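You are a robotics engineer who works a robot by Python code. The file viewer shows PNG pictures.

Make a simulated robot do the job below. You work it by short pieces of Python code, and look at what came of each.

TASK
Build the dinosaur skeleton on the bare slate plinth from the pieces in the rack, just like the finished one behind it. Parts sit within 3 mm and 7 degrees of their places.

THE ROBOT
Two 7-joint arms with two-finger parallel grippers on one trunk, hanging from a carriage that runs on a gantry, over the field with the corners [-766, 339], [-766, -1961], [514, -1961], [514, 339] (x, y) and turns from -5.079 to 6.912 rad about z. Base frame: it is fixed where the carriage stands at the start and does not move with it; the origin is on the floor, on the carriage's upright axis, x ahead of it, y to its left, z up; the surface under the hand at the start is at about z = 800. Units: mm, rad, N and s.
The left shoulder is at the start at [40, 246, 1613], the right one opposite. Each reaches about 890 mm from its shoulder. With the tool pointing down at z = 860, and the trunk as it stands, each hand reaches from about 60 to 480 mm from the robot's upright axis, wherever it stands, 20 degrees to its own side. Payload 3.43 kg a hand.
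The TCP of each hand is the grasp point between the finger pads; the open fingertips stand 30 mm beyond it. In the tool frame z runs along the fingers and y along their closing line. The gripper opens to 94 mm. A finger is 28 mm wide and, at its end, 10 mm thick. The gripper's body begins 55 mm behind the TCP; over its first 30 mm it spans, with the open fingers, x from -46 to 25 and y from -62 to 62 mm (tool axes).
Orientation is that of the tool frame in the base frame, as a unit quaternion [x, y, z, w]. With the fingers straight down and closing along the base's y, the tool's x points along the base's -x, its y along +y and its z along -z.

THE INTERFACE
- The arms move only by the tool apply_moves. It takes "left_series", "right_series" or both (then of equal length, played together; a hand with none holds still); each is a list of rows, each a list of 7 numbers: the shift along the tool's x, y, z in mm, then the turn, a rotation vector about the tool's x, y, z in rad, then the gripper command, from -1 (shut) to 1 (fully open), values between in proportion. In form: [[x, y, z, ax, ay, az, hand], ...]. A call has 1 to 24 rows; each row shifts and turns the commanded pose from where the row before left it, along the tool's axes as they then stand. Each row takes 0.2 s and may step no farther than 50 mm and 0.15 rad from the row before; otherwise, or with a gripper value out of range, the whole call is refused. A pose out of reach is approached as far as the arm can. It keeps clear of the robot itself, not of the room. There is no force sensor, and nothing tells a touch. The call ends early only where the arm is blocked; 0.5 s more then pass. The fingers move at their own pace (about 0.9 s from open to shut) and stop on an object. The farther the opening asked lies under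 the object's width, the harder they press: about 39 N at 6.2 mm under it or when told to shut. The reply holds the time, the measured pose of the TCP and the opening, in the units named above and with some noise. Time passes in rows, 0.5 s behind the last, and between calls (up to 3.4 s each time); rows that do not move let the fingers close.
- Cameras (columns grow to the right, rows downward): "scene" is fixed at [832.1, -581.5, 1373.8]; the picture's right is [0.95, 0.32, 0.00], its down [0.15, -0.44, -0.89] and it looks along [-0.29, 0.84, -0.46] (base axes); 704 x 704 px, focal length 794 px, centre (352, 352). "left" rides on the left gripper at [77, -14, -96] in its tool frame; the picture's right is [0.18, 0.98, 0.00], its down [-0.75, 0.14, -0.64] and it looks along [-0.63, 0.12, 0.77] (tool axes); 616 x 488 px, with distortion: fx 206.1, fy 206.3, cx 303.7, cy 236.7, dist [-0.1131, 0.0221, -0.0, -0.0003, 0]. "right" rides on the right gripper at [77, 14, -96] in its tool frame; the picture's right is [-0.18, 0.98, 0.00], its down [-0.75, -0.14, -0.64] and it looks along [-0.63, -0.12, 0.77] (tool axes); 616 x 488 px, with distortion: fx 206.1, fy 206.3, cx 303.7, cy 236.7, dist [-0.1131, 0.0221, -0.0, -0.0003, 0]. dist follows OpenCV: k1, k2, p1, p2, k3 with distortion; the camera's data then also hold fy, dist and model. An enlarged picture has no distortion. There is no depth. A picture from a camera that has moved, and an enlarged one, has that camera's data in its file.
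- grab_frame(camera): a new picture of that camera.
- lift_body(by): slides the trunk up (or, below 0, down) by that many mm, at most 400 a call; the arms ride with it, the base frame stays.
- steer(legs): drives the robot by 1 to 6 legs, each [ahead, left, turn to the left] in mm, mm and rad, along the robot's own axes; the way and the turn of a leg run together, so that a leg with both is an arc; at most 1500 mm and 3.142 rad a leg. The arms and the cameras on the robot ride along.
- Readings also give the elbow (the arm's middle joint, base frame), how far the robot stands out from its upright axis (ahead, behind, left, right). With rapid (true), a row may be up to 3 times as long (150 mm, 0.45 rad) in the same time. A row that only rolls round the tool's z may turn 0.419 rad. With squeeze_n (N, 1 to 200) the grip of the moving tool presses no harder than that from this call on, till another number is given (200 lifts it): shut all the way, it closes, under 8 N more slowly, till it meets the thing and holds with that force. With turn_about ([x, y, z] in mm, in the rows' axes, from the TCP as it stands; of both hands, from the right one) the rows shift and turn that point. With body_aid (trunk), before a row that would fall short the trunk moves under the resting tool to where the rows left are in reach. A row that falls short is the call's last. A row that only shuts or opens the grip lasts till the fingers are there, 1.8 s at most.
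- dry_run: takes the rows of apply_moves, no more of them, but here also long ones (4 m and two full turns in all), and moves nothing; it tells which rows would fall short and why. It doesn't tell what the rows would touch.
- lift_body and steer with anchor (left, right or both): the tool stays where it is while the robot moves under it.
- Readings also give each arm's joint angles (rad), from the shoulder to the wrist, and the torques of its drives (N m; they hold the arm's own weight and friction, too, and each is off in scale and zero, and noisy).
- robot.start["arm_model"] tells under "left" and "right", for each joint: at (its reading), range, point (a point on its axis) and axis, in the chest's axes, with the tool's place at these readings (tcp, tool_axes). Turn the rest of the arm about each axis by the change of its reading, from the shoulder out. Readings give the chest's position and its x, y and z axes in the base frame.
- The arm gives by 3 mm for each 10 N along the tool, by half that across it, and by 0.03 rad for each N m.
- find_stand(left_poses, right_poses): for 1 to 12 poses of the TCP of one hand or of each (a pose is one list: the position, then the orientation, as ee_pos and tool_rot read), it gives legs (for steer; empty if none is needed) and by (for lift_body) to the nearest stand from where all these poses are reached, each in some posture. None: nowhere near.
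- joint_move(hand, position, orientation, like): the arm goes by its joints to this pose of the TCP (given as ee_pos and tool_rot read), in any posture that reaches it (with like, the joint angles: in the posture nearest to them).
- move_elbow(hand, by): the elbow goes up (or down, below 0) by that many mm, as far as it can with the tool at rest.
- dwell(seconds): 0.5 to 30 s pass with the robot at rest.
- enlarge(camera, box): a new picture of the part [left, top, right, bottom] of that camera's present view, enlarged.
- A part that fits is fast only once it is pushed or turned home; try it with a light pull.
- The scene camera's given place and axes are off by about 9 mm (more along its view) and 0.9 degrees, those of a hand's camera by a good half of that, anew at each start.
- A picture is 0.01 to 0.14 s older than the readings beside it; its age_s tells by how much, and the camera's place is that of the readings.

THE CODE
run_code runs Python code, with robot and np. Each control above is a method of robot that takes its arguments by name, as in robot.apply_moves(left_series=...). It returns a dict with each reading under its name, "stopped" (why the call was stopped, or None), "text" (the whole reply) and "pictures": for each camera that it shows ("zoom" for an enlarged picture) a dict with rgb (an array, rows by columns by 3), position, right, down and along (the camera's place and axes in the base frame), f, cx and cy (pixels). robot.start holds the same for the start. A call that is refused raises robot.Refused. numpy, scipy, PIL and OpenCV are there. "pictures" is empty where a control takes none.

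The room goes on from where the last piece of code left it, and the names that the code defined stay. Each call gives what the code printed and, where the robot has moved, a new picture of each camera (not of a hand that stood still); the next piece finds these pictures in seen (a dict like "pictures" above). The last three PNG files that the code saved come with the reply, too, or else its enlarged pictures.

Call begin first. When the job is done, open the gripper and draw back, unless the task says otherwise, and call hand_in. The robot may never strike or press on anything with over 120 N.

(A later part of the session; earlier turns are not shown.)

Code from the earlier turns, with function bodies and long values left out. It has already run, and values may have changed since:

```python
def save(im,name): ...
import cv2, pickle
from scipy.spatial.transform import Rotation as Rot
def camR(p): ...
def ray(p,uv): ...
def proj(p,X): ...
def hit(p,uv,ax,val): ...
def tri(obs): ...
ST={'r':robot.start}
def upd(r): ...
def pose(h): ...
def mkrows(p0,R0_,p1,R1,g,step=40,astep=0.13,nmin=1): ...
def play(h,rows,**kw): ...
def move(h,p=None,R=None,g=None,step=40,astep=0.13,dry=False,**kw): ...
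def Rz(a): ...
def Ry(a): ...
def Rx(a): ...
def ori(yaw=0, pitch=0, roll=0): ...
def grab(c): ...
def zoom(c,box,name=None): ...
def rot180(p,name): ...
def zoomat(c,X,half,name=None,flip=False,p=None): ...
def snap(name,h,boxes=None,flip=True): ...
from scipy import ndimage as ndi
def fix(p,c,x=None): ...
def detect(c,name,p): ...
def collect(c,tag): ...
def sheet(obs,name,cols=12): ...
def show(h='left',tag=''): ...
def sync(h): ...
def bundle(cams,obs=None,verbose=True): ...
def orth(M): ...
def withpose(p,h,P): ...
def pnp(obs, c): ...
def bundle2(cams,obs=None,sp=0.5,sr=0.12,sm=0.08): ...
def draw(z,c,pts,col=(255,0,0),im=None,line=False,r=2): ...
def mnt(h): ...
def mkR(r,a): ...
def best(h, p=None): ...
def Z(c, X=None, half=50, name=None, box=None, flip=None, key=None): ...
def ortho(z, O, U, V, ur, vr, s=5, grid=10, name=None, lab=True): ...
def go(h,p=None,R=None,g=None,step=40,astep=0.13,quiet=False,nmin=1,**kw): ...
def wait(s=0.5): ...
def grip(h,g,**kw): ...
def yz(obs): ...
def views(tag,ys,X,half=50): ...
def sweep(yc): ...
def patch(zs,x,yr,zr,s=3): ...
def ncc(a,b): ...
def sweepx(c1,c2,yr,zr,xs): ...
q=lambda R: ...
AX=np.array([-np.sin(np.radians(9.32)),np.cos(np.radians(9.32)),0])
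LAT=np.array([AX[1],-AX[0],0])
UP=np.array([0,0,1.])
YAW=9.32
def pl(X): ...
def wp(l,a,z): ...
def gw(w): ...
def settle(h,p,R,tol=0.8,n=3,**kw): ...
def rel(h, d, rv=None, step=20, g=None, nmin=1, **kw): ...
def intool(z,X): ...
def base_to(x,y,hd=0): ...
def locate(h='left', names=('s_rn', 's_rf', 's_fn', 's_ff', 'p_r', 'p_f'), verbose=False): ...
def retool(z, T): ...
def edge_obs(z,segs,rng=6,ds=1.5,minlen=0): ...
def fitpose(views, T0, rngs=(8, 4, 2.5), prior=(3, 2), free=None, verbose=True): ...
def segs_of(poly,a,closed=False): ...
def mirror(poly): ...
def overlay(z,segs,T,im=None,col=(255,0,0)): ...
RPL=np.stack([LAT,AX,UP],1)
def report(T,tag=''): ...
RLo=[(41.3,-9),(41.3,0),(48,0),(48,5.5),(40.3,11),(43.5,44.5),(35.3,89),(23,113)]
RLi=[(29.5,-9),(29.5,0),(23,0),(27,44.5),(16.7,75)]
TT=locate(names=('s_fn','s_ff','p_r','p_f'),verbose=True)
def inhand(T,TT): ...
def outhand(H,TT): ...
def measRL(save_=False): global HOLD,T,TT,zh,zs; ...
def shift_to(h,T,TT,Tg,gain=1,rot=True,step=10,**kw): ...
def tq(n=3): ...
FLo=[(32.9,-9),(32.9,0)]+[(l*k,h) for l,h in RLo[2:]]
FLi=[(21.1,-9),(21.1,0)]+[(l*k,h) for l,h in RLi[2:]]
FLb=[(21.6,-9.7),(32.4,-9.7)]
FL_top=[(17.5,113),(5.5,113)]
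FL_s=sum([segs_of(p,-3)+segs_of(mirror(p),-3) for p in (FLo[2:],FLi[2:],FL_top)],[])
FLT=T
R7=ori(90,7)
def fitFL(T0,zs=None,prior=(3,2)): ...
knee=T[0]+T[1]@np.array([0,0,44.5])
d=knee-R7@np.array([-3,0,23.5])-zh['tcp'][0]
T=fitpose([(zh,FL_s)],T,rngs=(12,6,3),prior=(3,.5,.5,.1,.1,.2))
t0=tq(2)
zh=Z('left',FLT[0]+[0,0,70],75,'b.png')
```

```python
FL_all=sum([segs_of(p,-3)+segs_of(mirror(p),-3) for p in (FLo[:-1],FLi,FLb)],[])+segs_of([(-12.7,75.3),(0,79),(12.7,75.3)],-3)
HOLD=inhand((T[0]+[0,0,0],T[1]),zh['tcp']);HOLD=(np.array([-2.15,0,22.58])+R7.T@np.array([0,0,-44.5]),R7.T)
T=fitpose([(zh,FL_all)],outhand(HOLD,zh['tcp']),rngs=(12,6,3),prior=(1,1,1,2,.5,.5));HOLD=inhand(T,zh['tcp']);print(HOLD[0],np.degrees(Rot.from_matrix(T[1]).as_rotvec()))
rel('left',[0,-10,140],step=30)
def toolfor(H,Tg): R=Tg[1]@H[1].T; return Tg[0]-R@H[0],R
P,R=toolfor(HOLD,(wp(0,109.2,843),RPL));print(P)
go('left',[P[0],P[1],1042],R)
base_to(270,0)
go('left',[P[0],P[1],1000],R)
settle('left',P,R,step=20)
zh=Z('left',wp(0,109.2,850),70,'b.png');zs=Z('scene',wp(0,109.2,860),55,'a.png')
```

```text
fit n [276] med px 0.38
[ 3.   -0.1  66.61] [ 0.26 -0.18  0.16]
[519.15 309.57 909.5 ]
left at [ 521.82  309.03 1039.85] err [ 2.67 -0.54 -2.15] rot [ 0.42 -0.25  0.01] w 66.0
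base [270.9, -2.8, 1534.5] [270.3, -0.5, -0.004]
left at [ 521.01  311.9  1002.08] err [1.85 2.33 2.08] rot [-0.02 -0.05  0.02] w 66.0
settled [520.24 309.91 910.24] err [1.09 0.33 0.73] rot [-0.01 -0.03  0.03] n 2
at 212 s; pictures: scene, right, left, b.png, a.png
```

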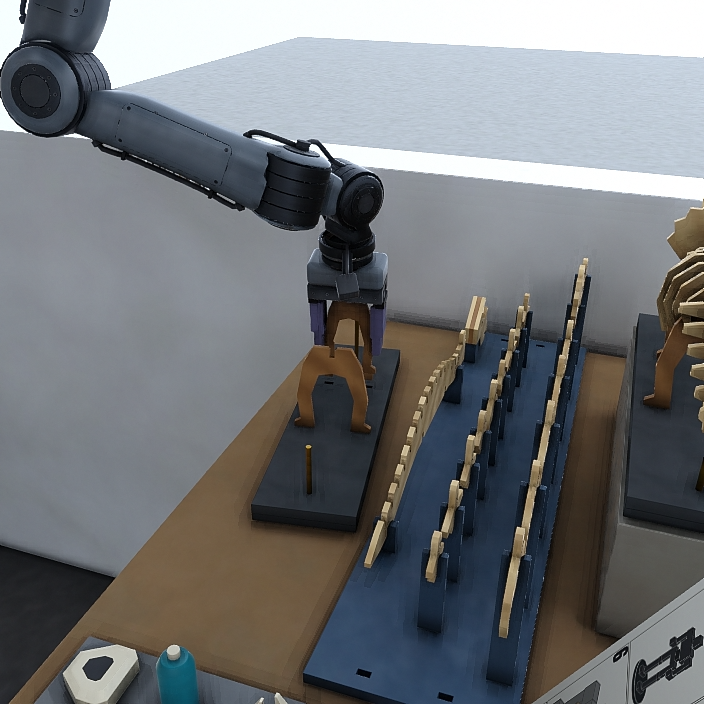

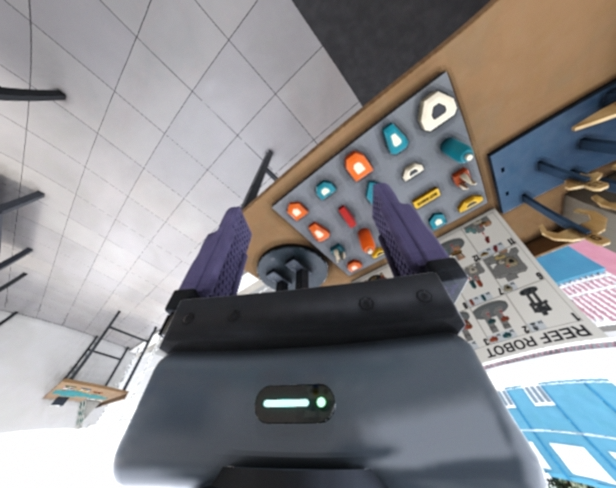

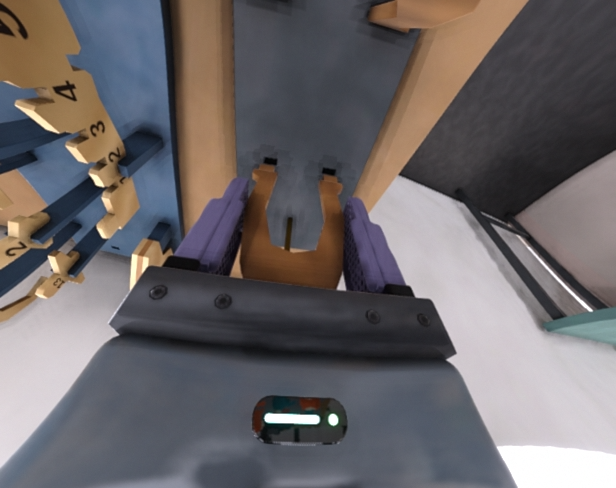

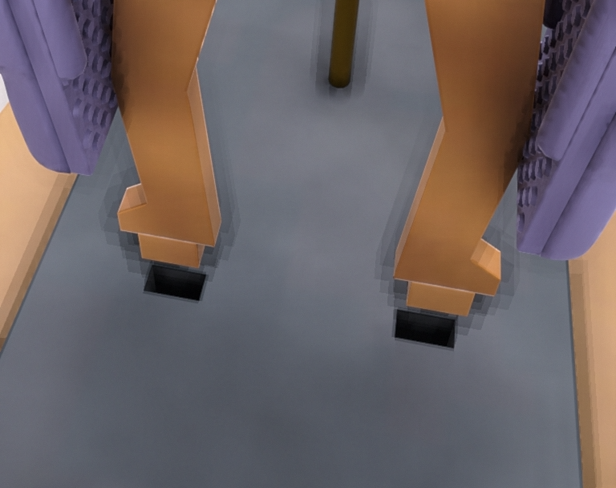

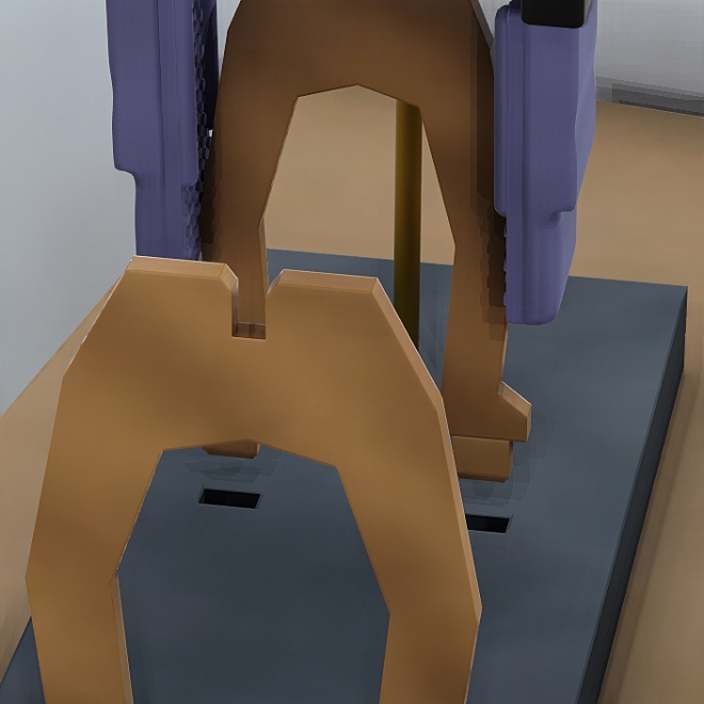

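```python
def coarse(views,T0,span=(3,3,3),st=0.5):
    # translation search for the best edge response
    G=np.stack(np.meshgrid(*[np.arange(-s,s+.01,st) if s>0 else [0.] for s in span],indexing='ij'),-1).reshape(-1,3)@T0[1].T
    sc=np.zeros(len(G))
    for z,segs in views:
        if '_gr' not in z:
            im=z['rgb'].astype(float);z['_gr']=[np.stack([ndi.gaussian_filter(im[...,k],1.5,order=o) for k in range(3)],-1) for o in((0,1),(1,0))]
        gx,gy=z['_gr'];H,W=gx.shape[:2]
        for A,B in segs:
            A=T0[0]+T0[1]@A;B=T0[0]+T0[1]@B;n=max(2,int(np.linalg.norm(B-A)/3))
            X=A+np.linspace(.15,.85,n)[:,None]*(B-A);d=np.diff(proj(z,[A,B]),axis=0)[0];L=np.linalg.norm(d)
            if L<5: continue
            d/=L;uv=np.round(proj(z,(G[:,None]+X[None]).reshape(-1,3))).astype(int);ok=(uv[:,0]>=0)&(uv[:,0]<W)&(uv[:,1]>=0)&(uv[:,1]<H);uv[~ok]=0
            g=np.linalg.norm(-d[1]*gx[uv[:,1],uv[:,0]]+d[0]*gy[uv[:,1],uv[:,0]],axis=1)*ok
            sc+=np.minimum(g,12).reshape(len(G),n).sum(1)
    return T0[0]+G[np.argmax(sc)],T0[1]
def rect(l0,l1,a0,a1,h,sides='fblr'):
    c=lambda l,a:np.array([l,a,h],float);d={'f':(c(l0,a0),c(l1,a0)),'b':(c(l0,a1),c(l1,a1)),'l':(c(l0,a0),c(l0,a1)),'r':(c(l1,a0),c(l1,a1))}
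    return [d[s] for s in sides]
def relocate(z,segs,Tm,span=(2,2,2),prior=(1,1,1,.1,.1,.1),verbose=False,extra=()):
    # correct the tool pose of picture z so that a fixed model (segs at Tm) fits
    V=[(z,segs)]+[(q,segs) for q in extra]
    T=fitpose(V,coarse(V,Tm,span),rngs=(4,2.5),prior=prior,verbose=verbose)
    D=Tm[1]@T[1].T;P,R=z['tcp'];return Tm[0]+D@(P-T[0]),D@R
TF=(wp(0,109.2,821.7),RPL)
def SL(sides): return rect(-33.2,-20.8,-3.2,3.2,0,sides)+rect(20.8,33.2,-3.2,3.2,0,sides)
FL_sc=segs_of(FLo[:5],-3)+segs_of(FLb,-3)+segs_of(FLi[3:],-3)+segs_of([(-12.7,75.3),(0,79),(12.7,75.3)],-3)+segs_of([(-12.7,75.3),(-20.5,44.5)],-3)+segs_of(mirror(FLb),-3)
def measFL(sides='fblr',save_=True,sc=None,hs=None):
    global HOLD,TT,T,zs,zh
    zh=Z('left',box=[235,135,365,265]);TT=relocate(zh,SL(sides),TF);zh=retool(zh,TT)
    zs=Z('scene',wp(0,109.2,860),55);sc=sc or FL_sc;hs=hs or FL_all
    T=outhand(HOLD,TT);V=[(zs,sc),(zh,hs)]
    T=fitpose(V,coarse(V,T,(1.5,1.5,1.5)),rngs=(5,3,2.5),verbose=True);HOLD=inhand(T,TT)
    if save_: save(overlay(zs,sc,T),'a.png');save(overlay(zh,SL(sides),TF,overlay(zh,hs,T),(0,255,0)),'b.png')
    print('hold',HOLD[0],'tool corr',TT[0]-best('left')[0]);return report(T)
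measFL()
```

```text
fit n [80, 270] med px 0.5
hold [ 2.95 -0.03 66.55] tool corr [-0.45 -0.16  0.66]
 l,a,z [  0.63 109.3  844.46] rot(l,a,z) deg [-0.08  0.04  0.01]
at 212 s; pictures: a.png, b.png
```

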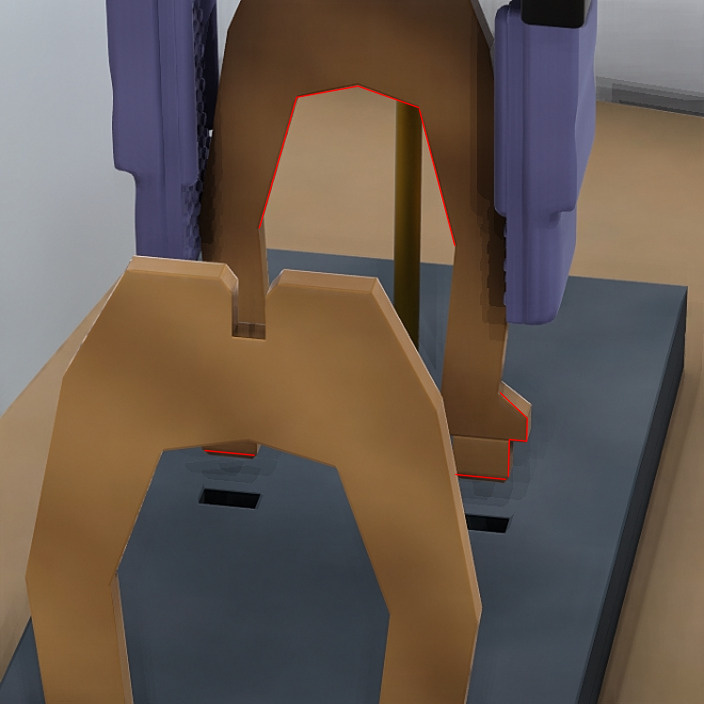

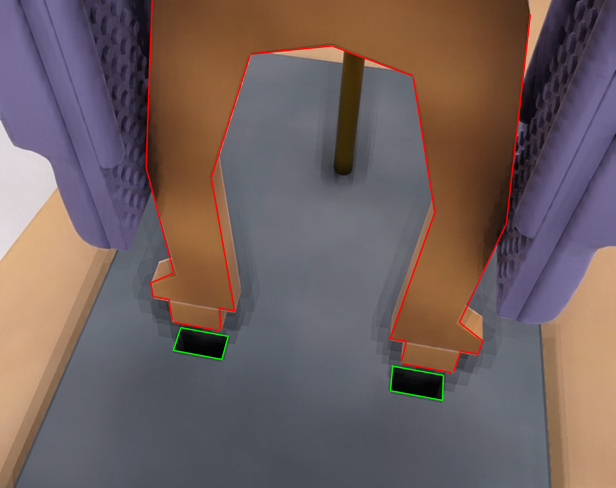

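```python
shift_to('left',T,TT,(wp(0,109.2,835),RPL),rot=False,step=3)
p,e=measFL('flr')
```

```text
fit n [85, 268] med px 0.38
hold [ 2.79  0.02 66.26] tool corr [ 0.01  0.51 -0.16]
 l,a,z [  0.75 109.62 835.11] rot(l,a,z) deg [ 0.59  0.24 -0.35]
at 213 s; pictures: scene, left, a.png, b.png
```

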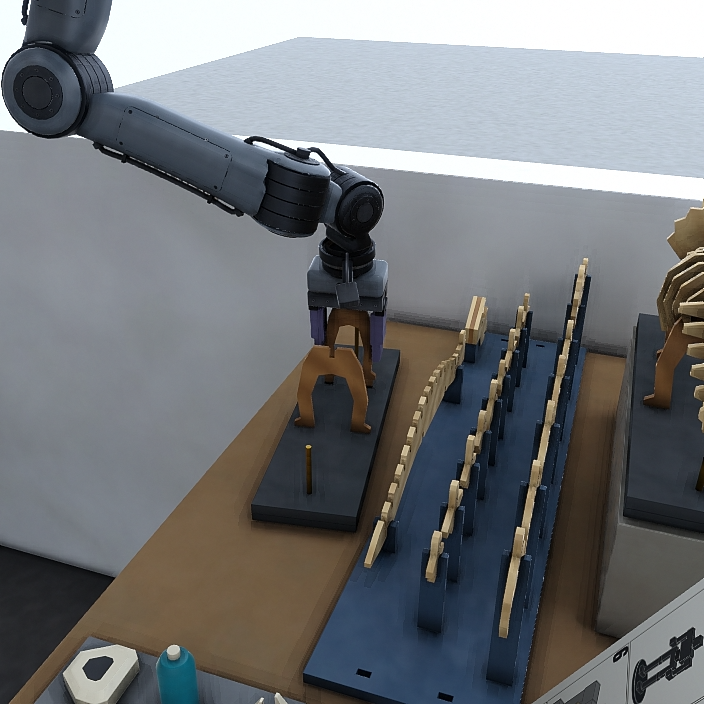

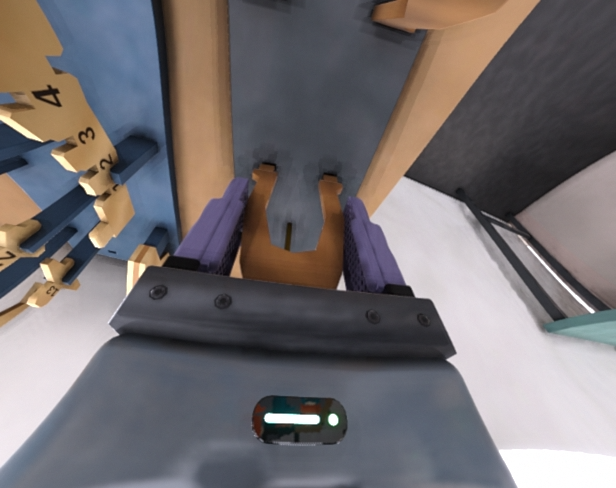

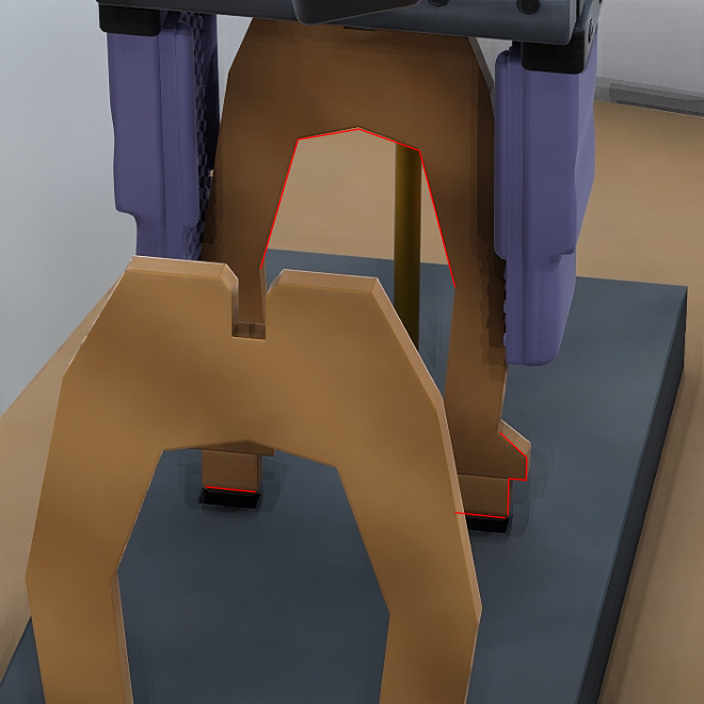

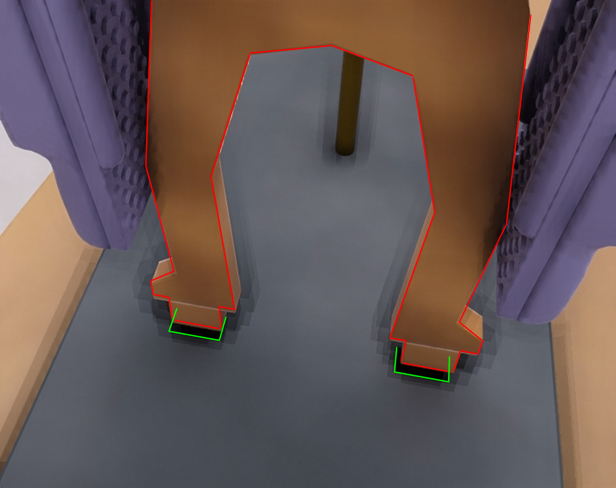

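```python
t0=tq(2)
shift_to('left',T,TT,(wp(0,109.2,832.7),RPL),rot=True,step=3)
p,e=measFL('flr')
a=Z('left',wp(0,106,822),50);b=Z('scene',wp(0,106,822),35)
save(a['rgb'],'b.png');save(b['rgb'],'a.png')
```

```text
fit n [41, 274] med px 0.39
hold [ 2.96 -0.01 66.53] tool corr [-0.13  1.35 -1.48]
 l,a,z [ -0.27 110.21 829.33] rot(l,a,z) deg [-0.11  0.04  0.1 ]
at 216 s; pictures: scene, b.png, a.png
```

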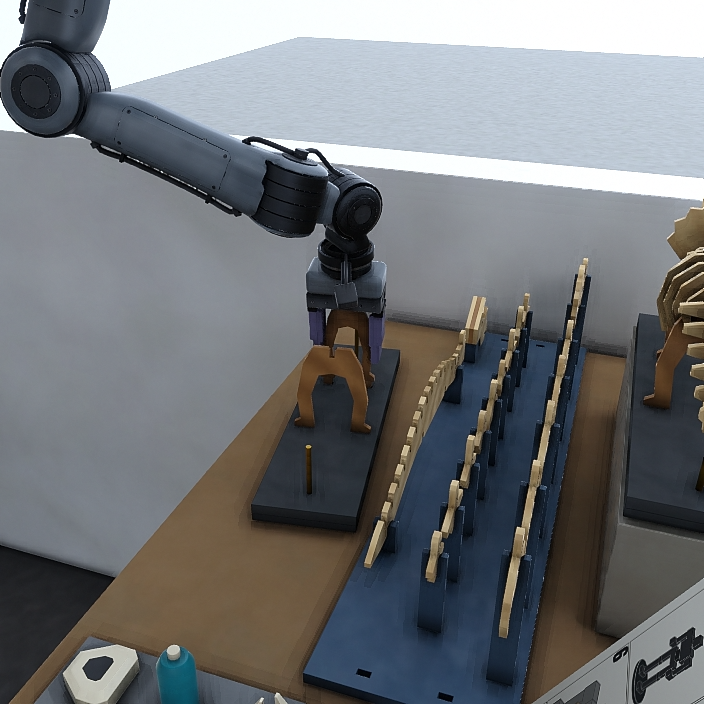

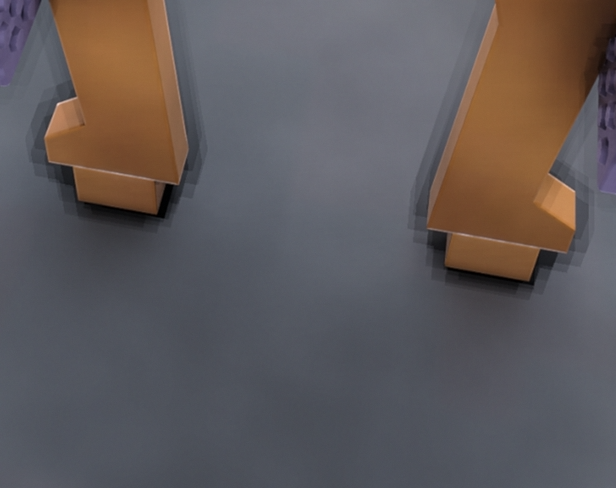

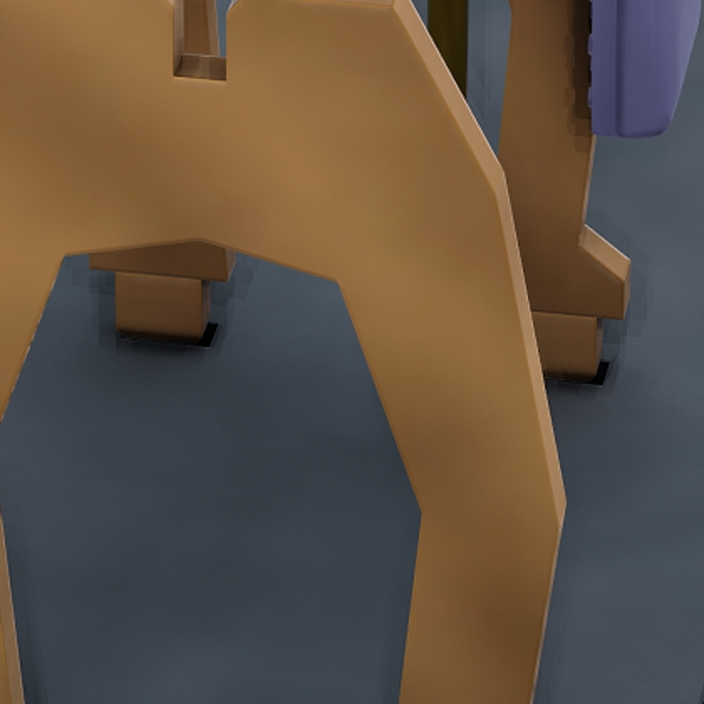

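```python
def pv(l=0,a=0,z=0): return l*LAT+a*AX+z*UP
def two(X,hs=35,hh=50,name='a.png'):
    a=Z('left',X,hh);b=Z('scene',X,hs)
    save(np.hstack([a['rgb'],cv2.resize(b['rgb'],(488,488),interpolation=cv2.INTER_AREA)]),name);return a,b
rel('left',pv(1.1,0.3,0));wait()
a,b=two(wp(0,106,822));print(tq(2)-t0)
```

```text
[-0.06 -0.09  0.01  0.03  0.   -0.02  0.02]
at 217 s; pictures: scene, a.png
```

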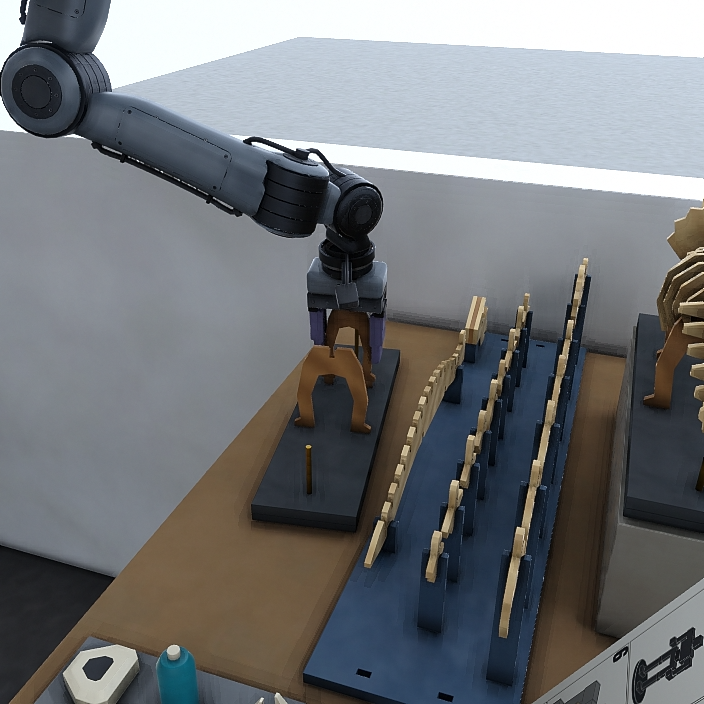

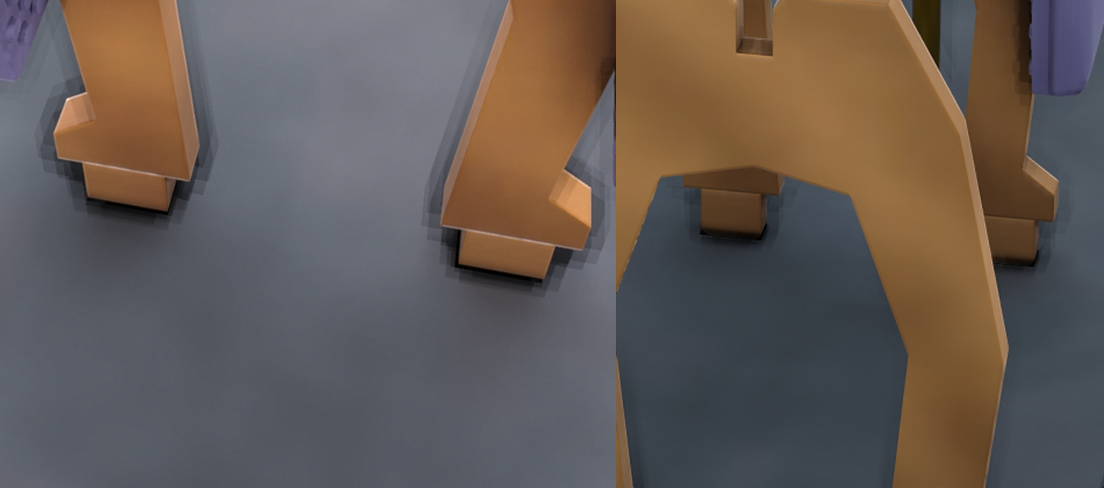

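```python
rel('left',pv(0,0,-3),step=1);wait()
a,b=two(wp(0,106,822));print(tq(2)-t0)
```

```text
[-0.01 -0.06 -0.19 -0.02 -0.01 -0.02  0.03]
at 220 s; pictures: scene, a.png
```

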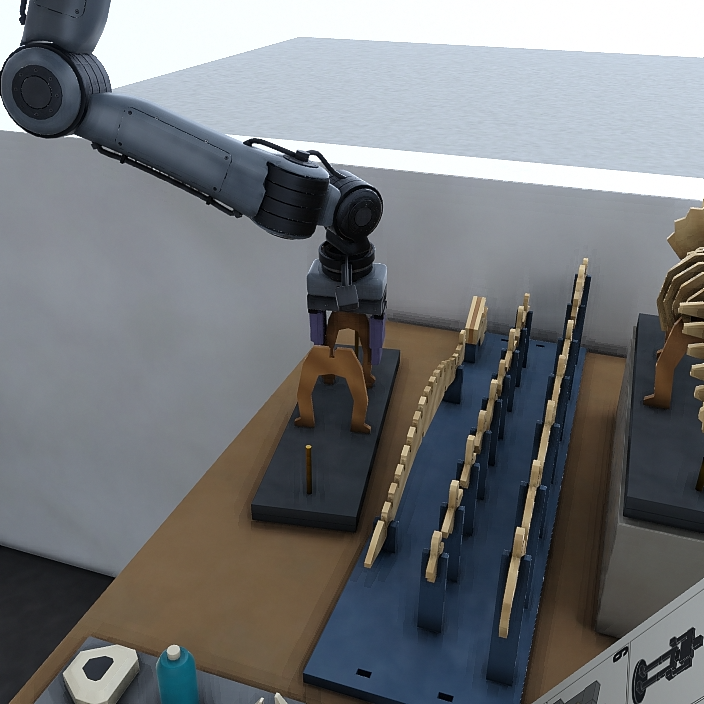

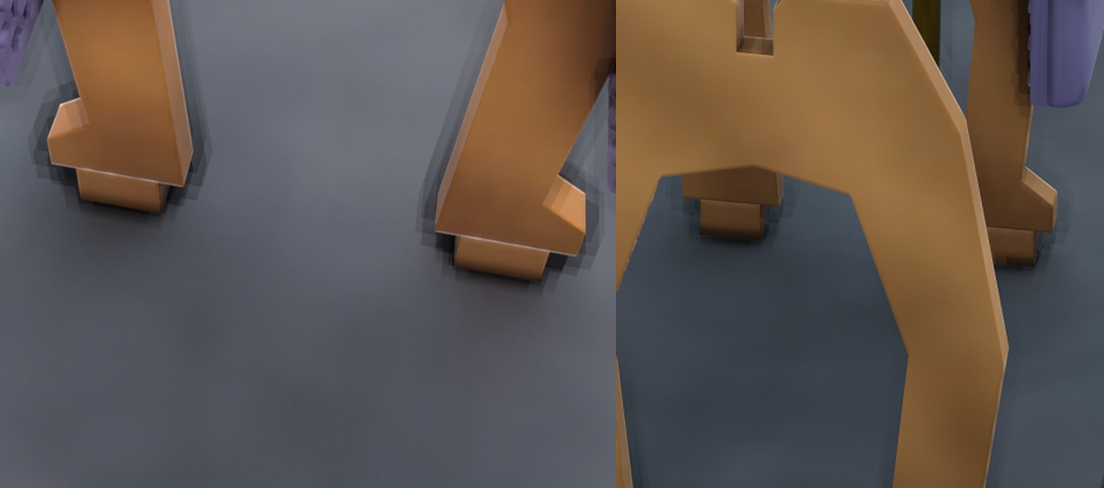

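```python
rel('left',pv(0,0,-6),step=1.5);wait();print(tq(2)-t0,pl(best('left')[0]))
rel('left',pv(0,0,-4),step=1.5);wait();print(tq(2)-t0,pl(best('left')[0]))
a,b=two(wp(0,106,822))
```

```text
[-0.09  0.05 -0.01  0.01 -0.1  -0.02  0.02] [  1.58 104.65 890.12]
[-0.28 -0.61 -0.5  -0.93 -0.33 -0.07  0.03] [  0.8  103.98 888.73]
at 225 s; pictures: scene, left, a.png
```

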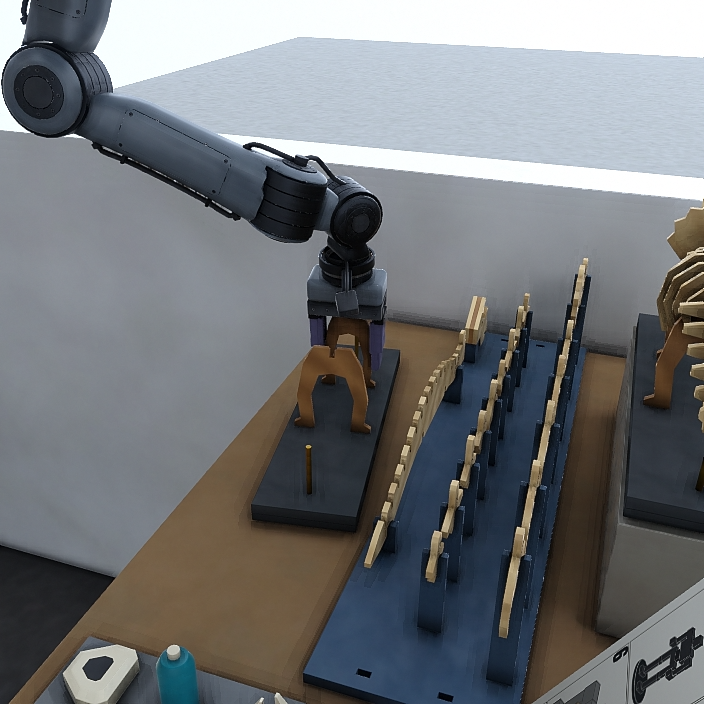

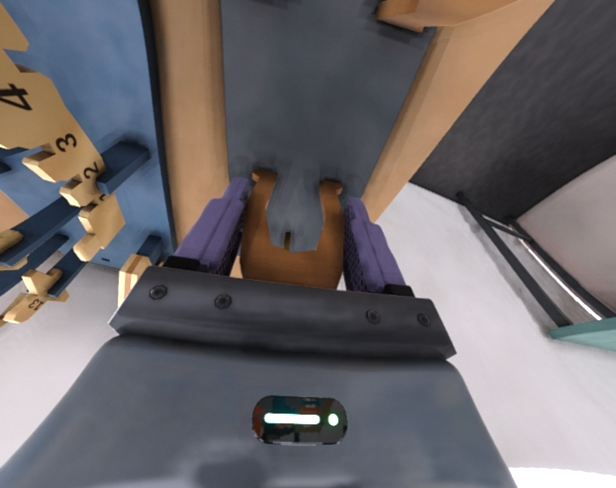

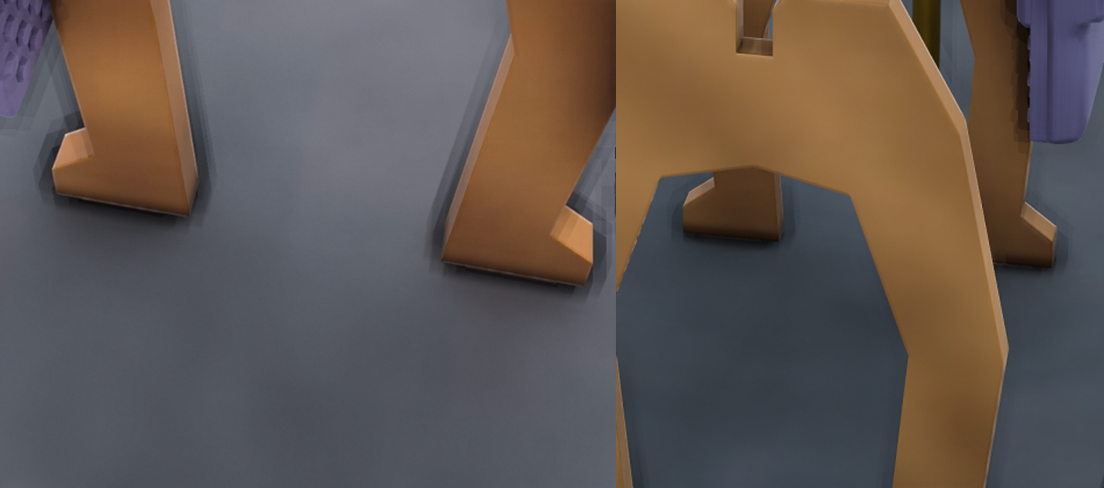

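```python
rel('left',pv(0,0,-2.5),step=1.5);wait();print(tq(2)-t0,pl(best('left')[0]))
rel('left',pv(0,0,4.5),step=1.5);wait();print(tq(2)-t0,pl(best('left')[0]))
grip('left',gw(82));wait()
rel('left',[0,0,100],step=15)
go('left',wp(-20,55,1030),ori(YAW,15),g=-1)
go('left',wp(-40,55,1000),ori(YAW,30));wait()
zl=Z('left',wp(0,55,885),110,'a.png')
```

```text
[-1.11  0.02  0.3  -2.73 -0.49  0.35  0.01] [  0.91 104.23 888.71]
[ 0.15 -0.7  -0.79 -0.19 -0.27 -0.19  0.07] [  0.84 103.88 888.82]
left at [ 507.86  258.14 1027.88] err [ 0.44  0.58 -2.12] rot [-0.09  0.01 -0.02] w 0.0
left at [ 489.01  253.83 1001.56] err [ 1.33 -0.5   1.56] rot [0.11 0.19 0.06] w 0.0
at 238 s; pictures: scene, left, a.png
```

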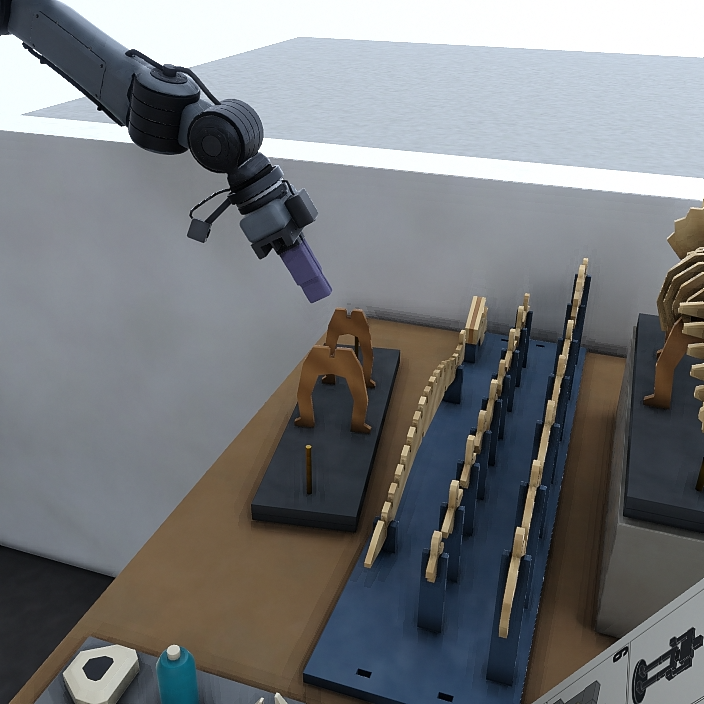

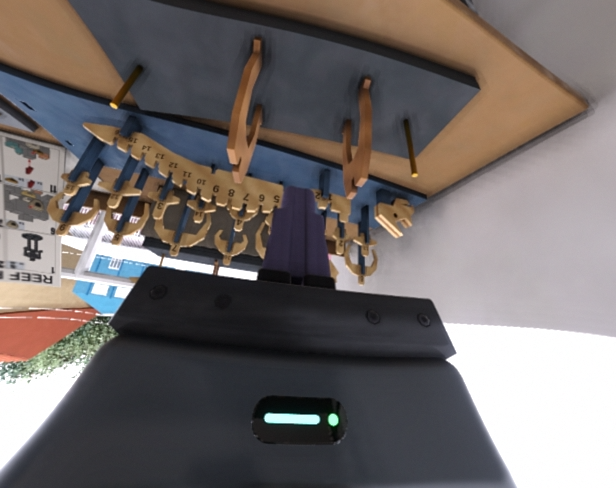

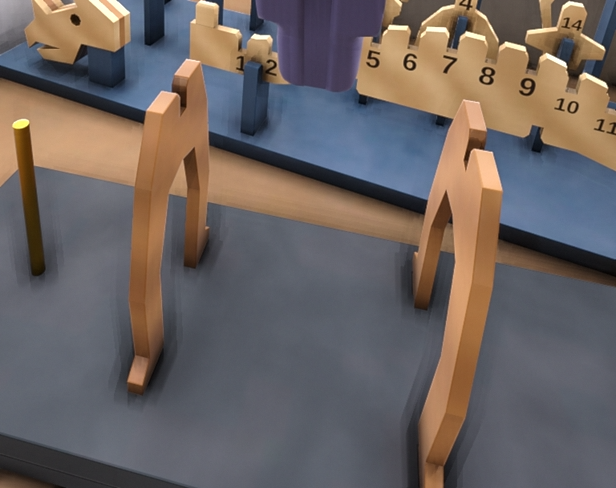

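```python
def legsegs(o,i,top,face):
    S=segs_of(mirror(o[3:]),-3)+segs_of(mirror(o[3:]),3)+segs_of(i[2:],face)+segs_of(o[4:],face)
    S+=segs_of(mirror(top),-3)+segs_of(mirror(top),3)+segs_of(top,-3)+segs_of(top,3);return S
RL_top=[(23,113),(5.5,113)]
RL_s2=sum([segs_of(p,-3)+segs_of(mirror(p),-3) for p in (RLo[2:],RLi[2:],RL_top)],[])
TT=locate(names=('p_r','p_f'),verbose=True)
za=retool(Z('left',wp(-10,0,885),75),TT);zb=retool(Z('left',wp(-10,109,885),75),TT);zs=Z('scene',wp(0,40,895),70)
TRL=fitpose([(za,legsegs(RLo,RLi,RL_top,3)),(zs,RL_s2)],(wp(0,0,822.3),RPL),rngs=(8,4,2.5));report(TRL);print('top',pl(TRL[0]+TRL[1]@[0,0,113]))
FL_s2=sum([segs_of(p,-3)+segs_of(mirror(p),-3) for p in (FLo[5:],FL_top)],[])
TFL=fitpose([(zb,legsegs(FLo,FLi,FL_top,-3)),(zs,FL_s2)],(wp(0,109.2,822.3),RPL),rngs=(8,4,2.5));report(TFL);print('top',pl(TFL[0]+TFL[1]@[0,0,113]))
save(np.hstack([overlay(za,legsegs(RLo,RLi,RL_top,3),TRL),overlay(zb,legsegs(FLo,FLi,FL_top,-3),TFL)]),'a.png')
SP=[]
for yc in (320,190,60):
    go('left',[650,yc+14,1030],ori(0,40),quiet=True);wait()
    for y in (yc-55,yc,yc+55):
        z=Z('left',[658,y,880],60);z['yc']=yc;SP.append(z)
allv=SP
print(sweepx(320,190,(275,235),(868,905),np.arange(650,670,.25)),sweepx(190,60,(145,105),(862,890),np.arange(650,670,.25)))
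zs=Z('scene',[660,100,880],70,'b.png')
```

```text
locate ['p_r'] [-0.32  0.09 -0.53] [ 0.06  0.05 -0.03] res 0.019445259089451383
fit n [275, 276] med px 0.21
 l,a,z [  0.01  -0.36 822.21] rot(l,a,z) deg [ 0.    0.03 -0.01]
top [  0.06  -0.37 935.21]
fit n [290, 99] med px 0.26
 l,a,z [  0.5  108.73 822.28] rot(l,a,z) deg [ 0.06 -0.13  0.09]
top [  0.24 108.6  935.28]
(np.float64(656.25), np.float64(0.57)) (np.float64(657.75), np.float64(0.56))
at 243 s; pictures: scene, left, a.png, b.png
```

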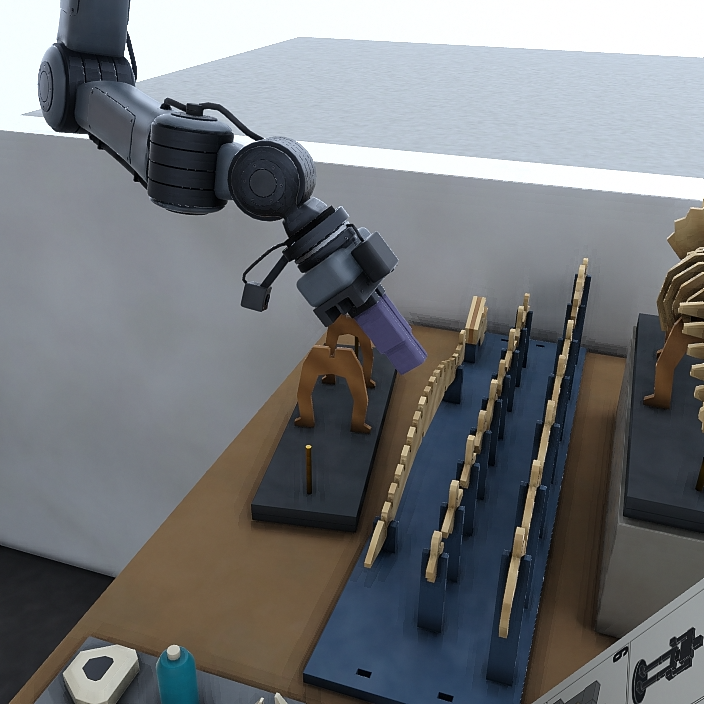

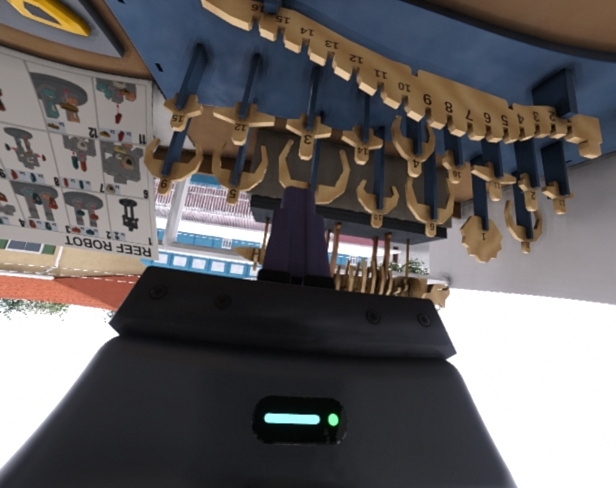

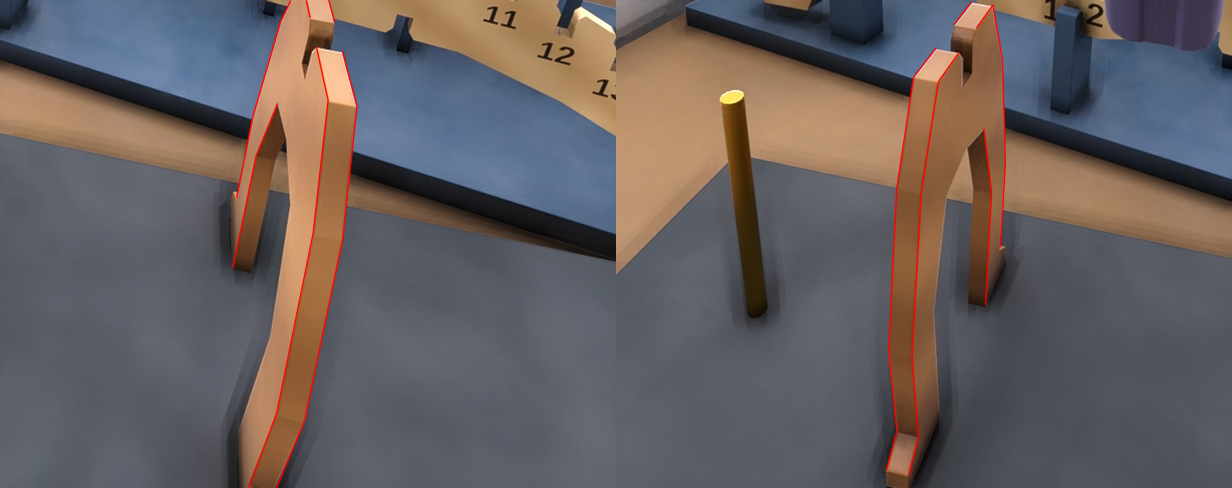

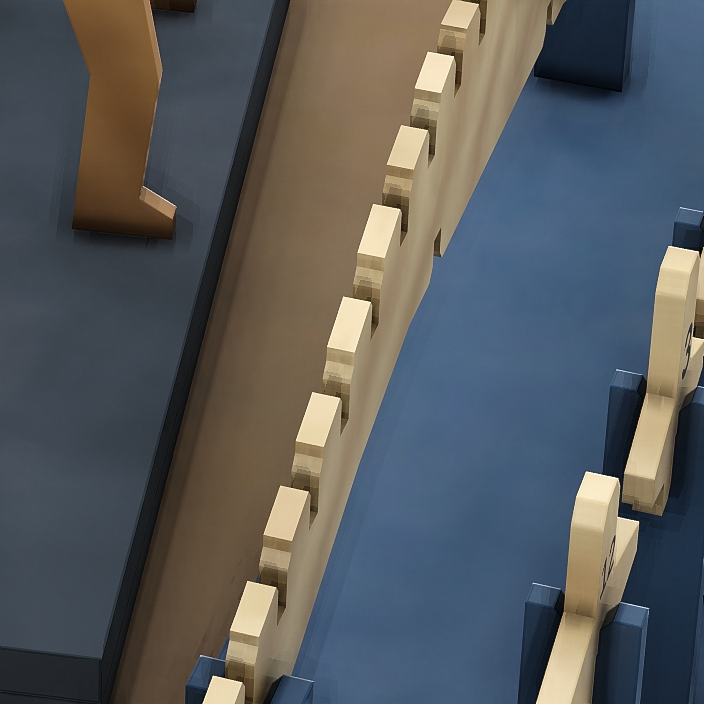

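```python
def near_first(zs,X):
    return sorted(zs,key=lambda z:np.linalg.norm(proj(z,X)[0]-[308,244]))
XS=657.0
ortho([z for z in SP if z['yc']==320],[XS,0,0],[0,1,0],[0,0,1],(400,240),(840,920),8,5,'a.png')
ortho([z for z in SP if z['yc']==190],[XS,0,0],[0,1,0],[0,0,1],(280,120),(845,925),8,5,'b.png')
ortho([z for z in SP if z['yc']==60],[XS,0,0],[0,1,0],[0,0,1],(130,-30),(825,905),8,5,'c.png')
```

```text
at 243 s; pictures: a.png, b.png, c.png
```

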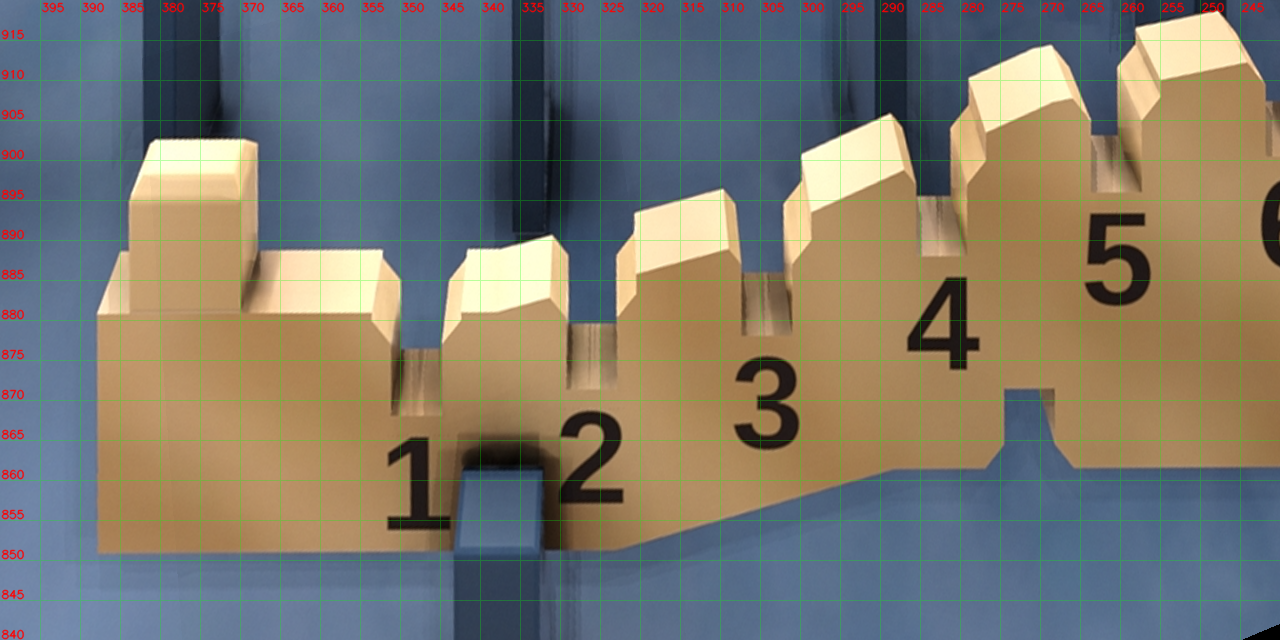

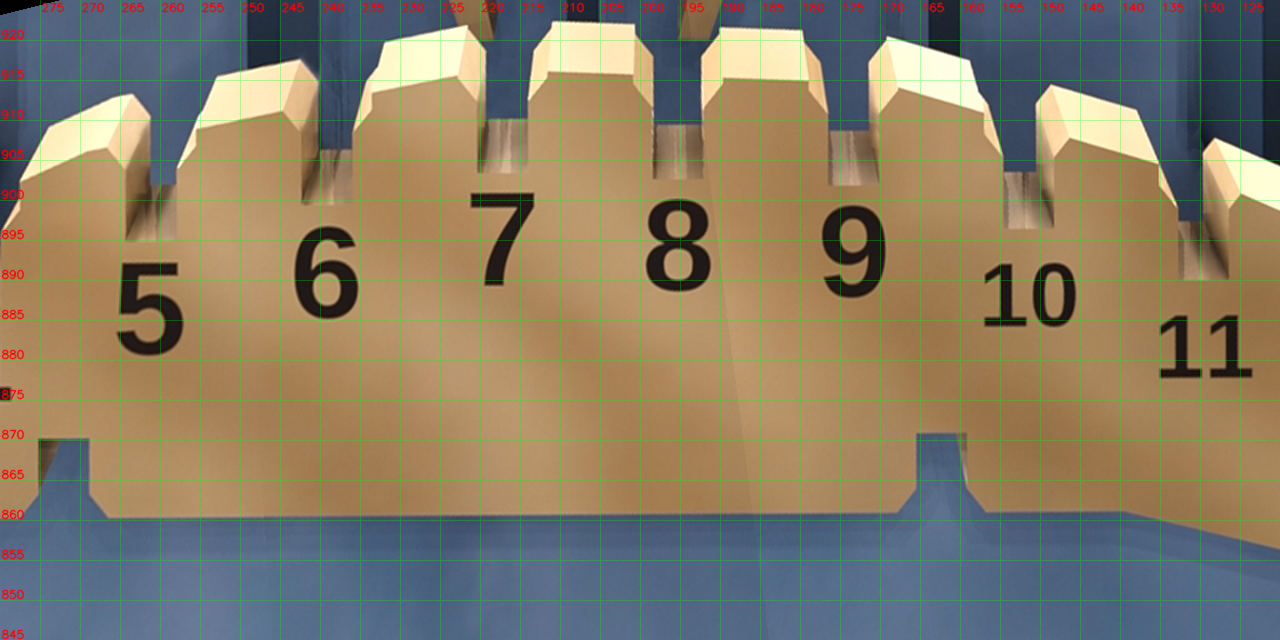

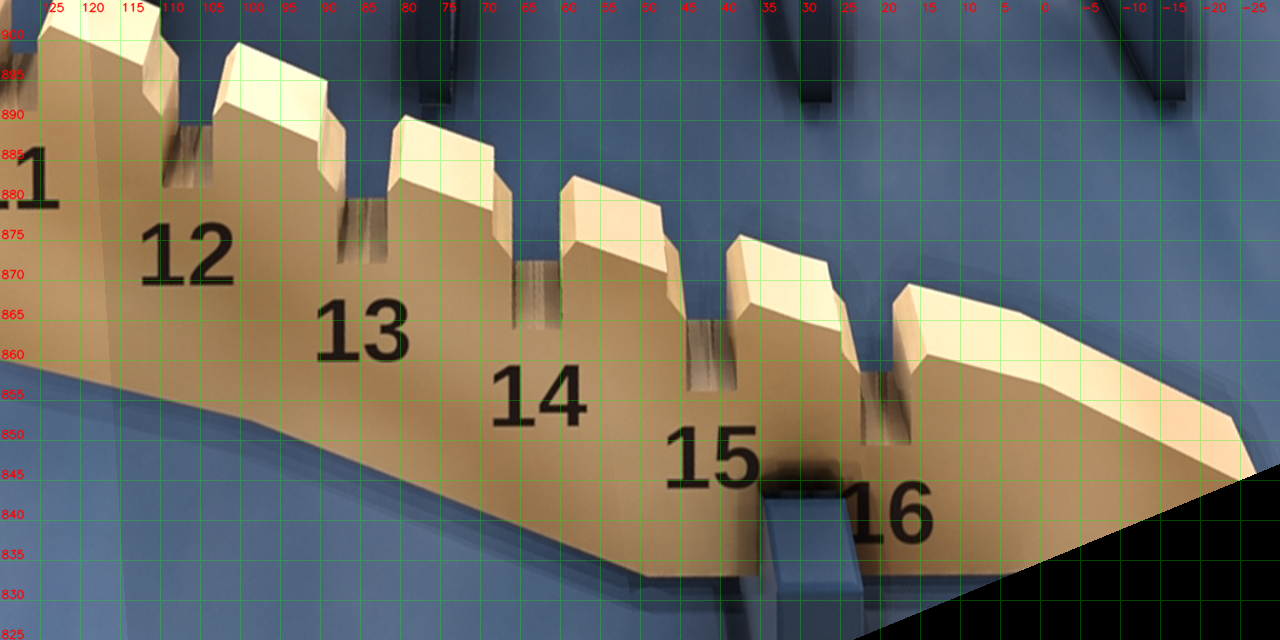

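```python
SA={n:185.85-(n-1)*21.9 for n in range(1,17)}
SH=dict(zip(range(1,17),[-3.3,0.1,6.8,16.6,24.6,29.1,33.0,32.1,31.2,25.6,19.3,9.8,0.3,-7.9,-15.6,-22.4]))
def ah(L,z0): return [(y-162.2,z-z0) for y,z in L]
TEETH=[ah(t,871.4) for t in ([(370,881),(353.6,881)],[(320.5,886),(309,889)],[(298.6,893.7),(287.2,898.8)],[(276.8,903.6),(268.5,907.3)])]+\
 [ah(t,870.7) for t in ([(255.3,909),(244.6,911.3)],[(233.5,913.5),(222.8,915.6)],[(211.6,916),(200.7,915.7)],[(189.6,915.3),(178.8,915)],[(167.7,914.2),(157,911.1)],[(146.2,907.9),(135,904.6)])]+\
 [ah(t,871.9) for t in ([(123.7,901.8),(112.2,897)],[(102,892.4),(90.3,887.4)],[(80,882.9),(68.5,878.7)],[(58,875),(46.7,871)],[(36.2,867.2),(24.8,863.7)],[(14.2,860.8),(-0.3,857.1)],[(-0.3,857.1),(-25,845)])]
v3=lambda l,a,h:np.array([l,a,h],float)
def teeth(idx,cross=True):
    S=[]
    for i in idx:
        (a0,h0),(a1,h1)=TEETH[i]
        S+=[(v3(l,a0,h0),v3(l,a1,h1)) for l in(-3,3)]
        if cross and i<15: S+=[(v3(-3,a0,h0),v3(3,a0,h0))]
    return S
BOT=[(225.8,-20.3),(160.8,-20.2),(126.1,-10),(114.8,-10),(103.7,-10),(5.5,-10),(-5.5,-10),(-22.9,-10),(-63.7,-19.5),(-113,-38.8),(-160,-38.7)]
def side(poly,l): return [(v3(l,*poly[i]),v3(l,*poly[i+1])) for i in range(len(poly)-1)]
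BOTS=lambda l:side(BOT[:4],l)+side(BOT[4:6],l)+side(BOT[6:],l)
def slots(ns,l=-3): return sum([side([(SA[n]+3.15,SH[n]+9),(SA[n]+3.15,SH[n]),(SA[n]-3.15,SH[n]),(SA[n]-3.15,SH[n]+9)],l) for n in ns],[])
SP_s=teeth(range(7,17))+BOTS(3)[3:]
TS=(np.array([660,162.2,871.]),np.eye(3))
V=[(zs,SP_s)]+[(z,slots(range(1,17))+BOTS(-3)) for z in SP[1::3]]
TS=fitpose(V,TS,rngs=(6,4,2.5));print(TS[0],np.degrees(Rot.from_matrix(TS[1]).as_rotvec()))
save(overlay(zs,SP_s,TS),'a.png')
go('left',[640,180,1030],ori(45,0),g=gw(24))
Pg=TS[0]+TS[1]@[0,43.5,45+8];print(Pg)
settle('left',Pg+[0,0,35],ori(90,0))
zh=Z('left',TS[0]+[0,0,40],70);SP_h=teeth(range(6,12))
T=fitpose([(zh,SP_h)],coarse([(zh,SP_h)],TS,(3,3,0)),rngs=(4,2.5),prior=(3,3,.5,.1,.1,.3));print(T[0],np.degrees(Rot.from_matrix(T[1]).as_rotvec()))
save(overlay(zh,SP_h,T),'b.png')
```

```text
fit n [62, 125, 64, 116] med px 0.45
[660.13 162.09 871.45] [-0.29  0.02 -0.13]
left at [ 640.05  177.47 1030.38] err [ 0.05 -2.53  0.38] rot [-0.32 -0.15  0.01] w 24.0
[660.25 205.86 924.23]
settled [660.31 206.15 958.27] err [ 0.06  0.29 -0.96] rot [-0.03 -0.1  -0.2 ] n 2
fit n [52] med px 0.1
[659.18 162.   871.45] [-0.29  0.02  0.11]
at 251 s; pictures: scene, left, a.png, b.png
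```

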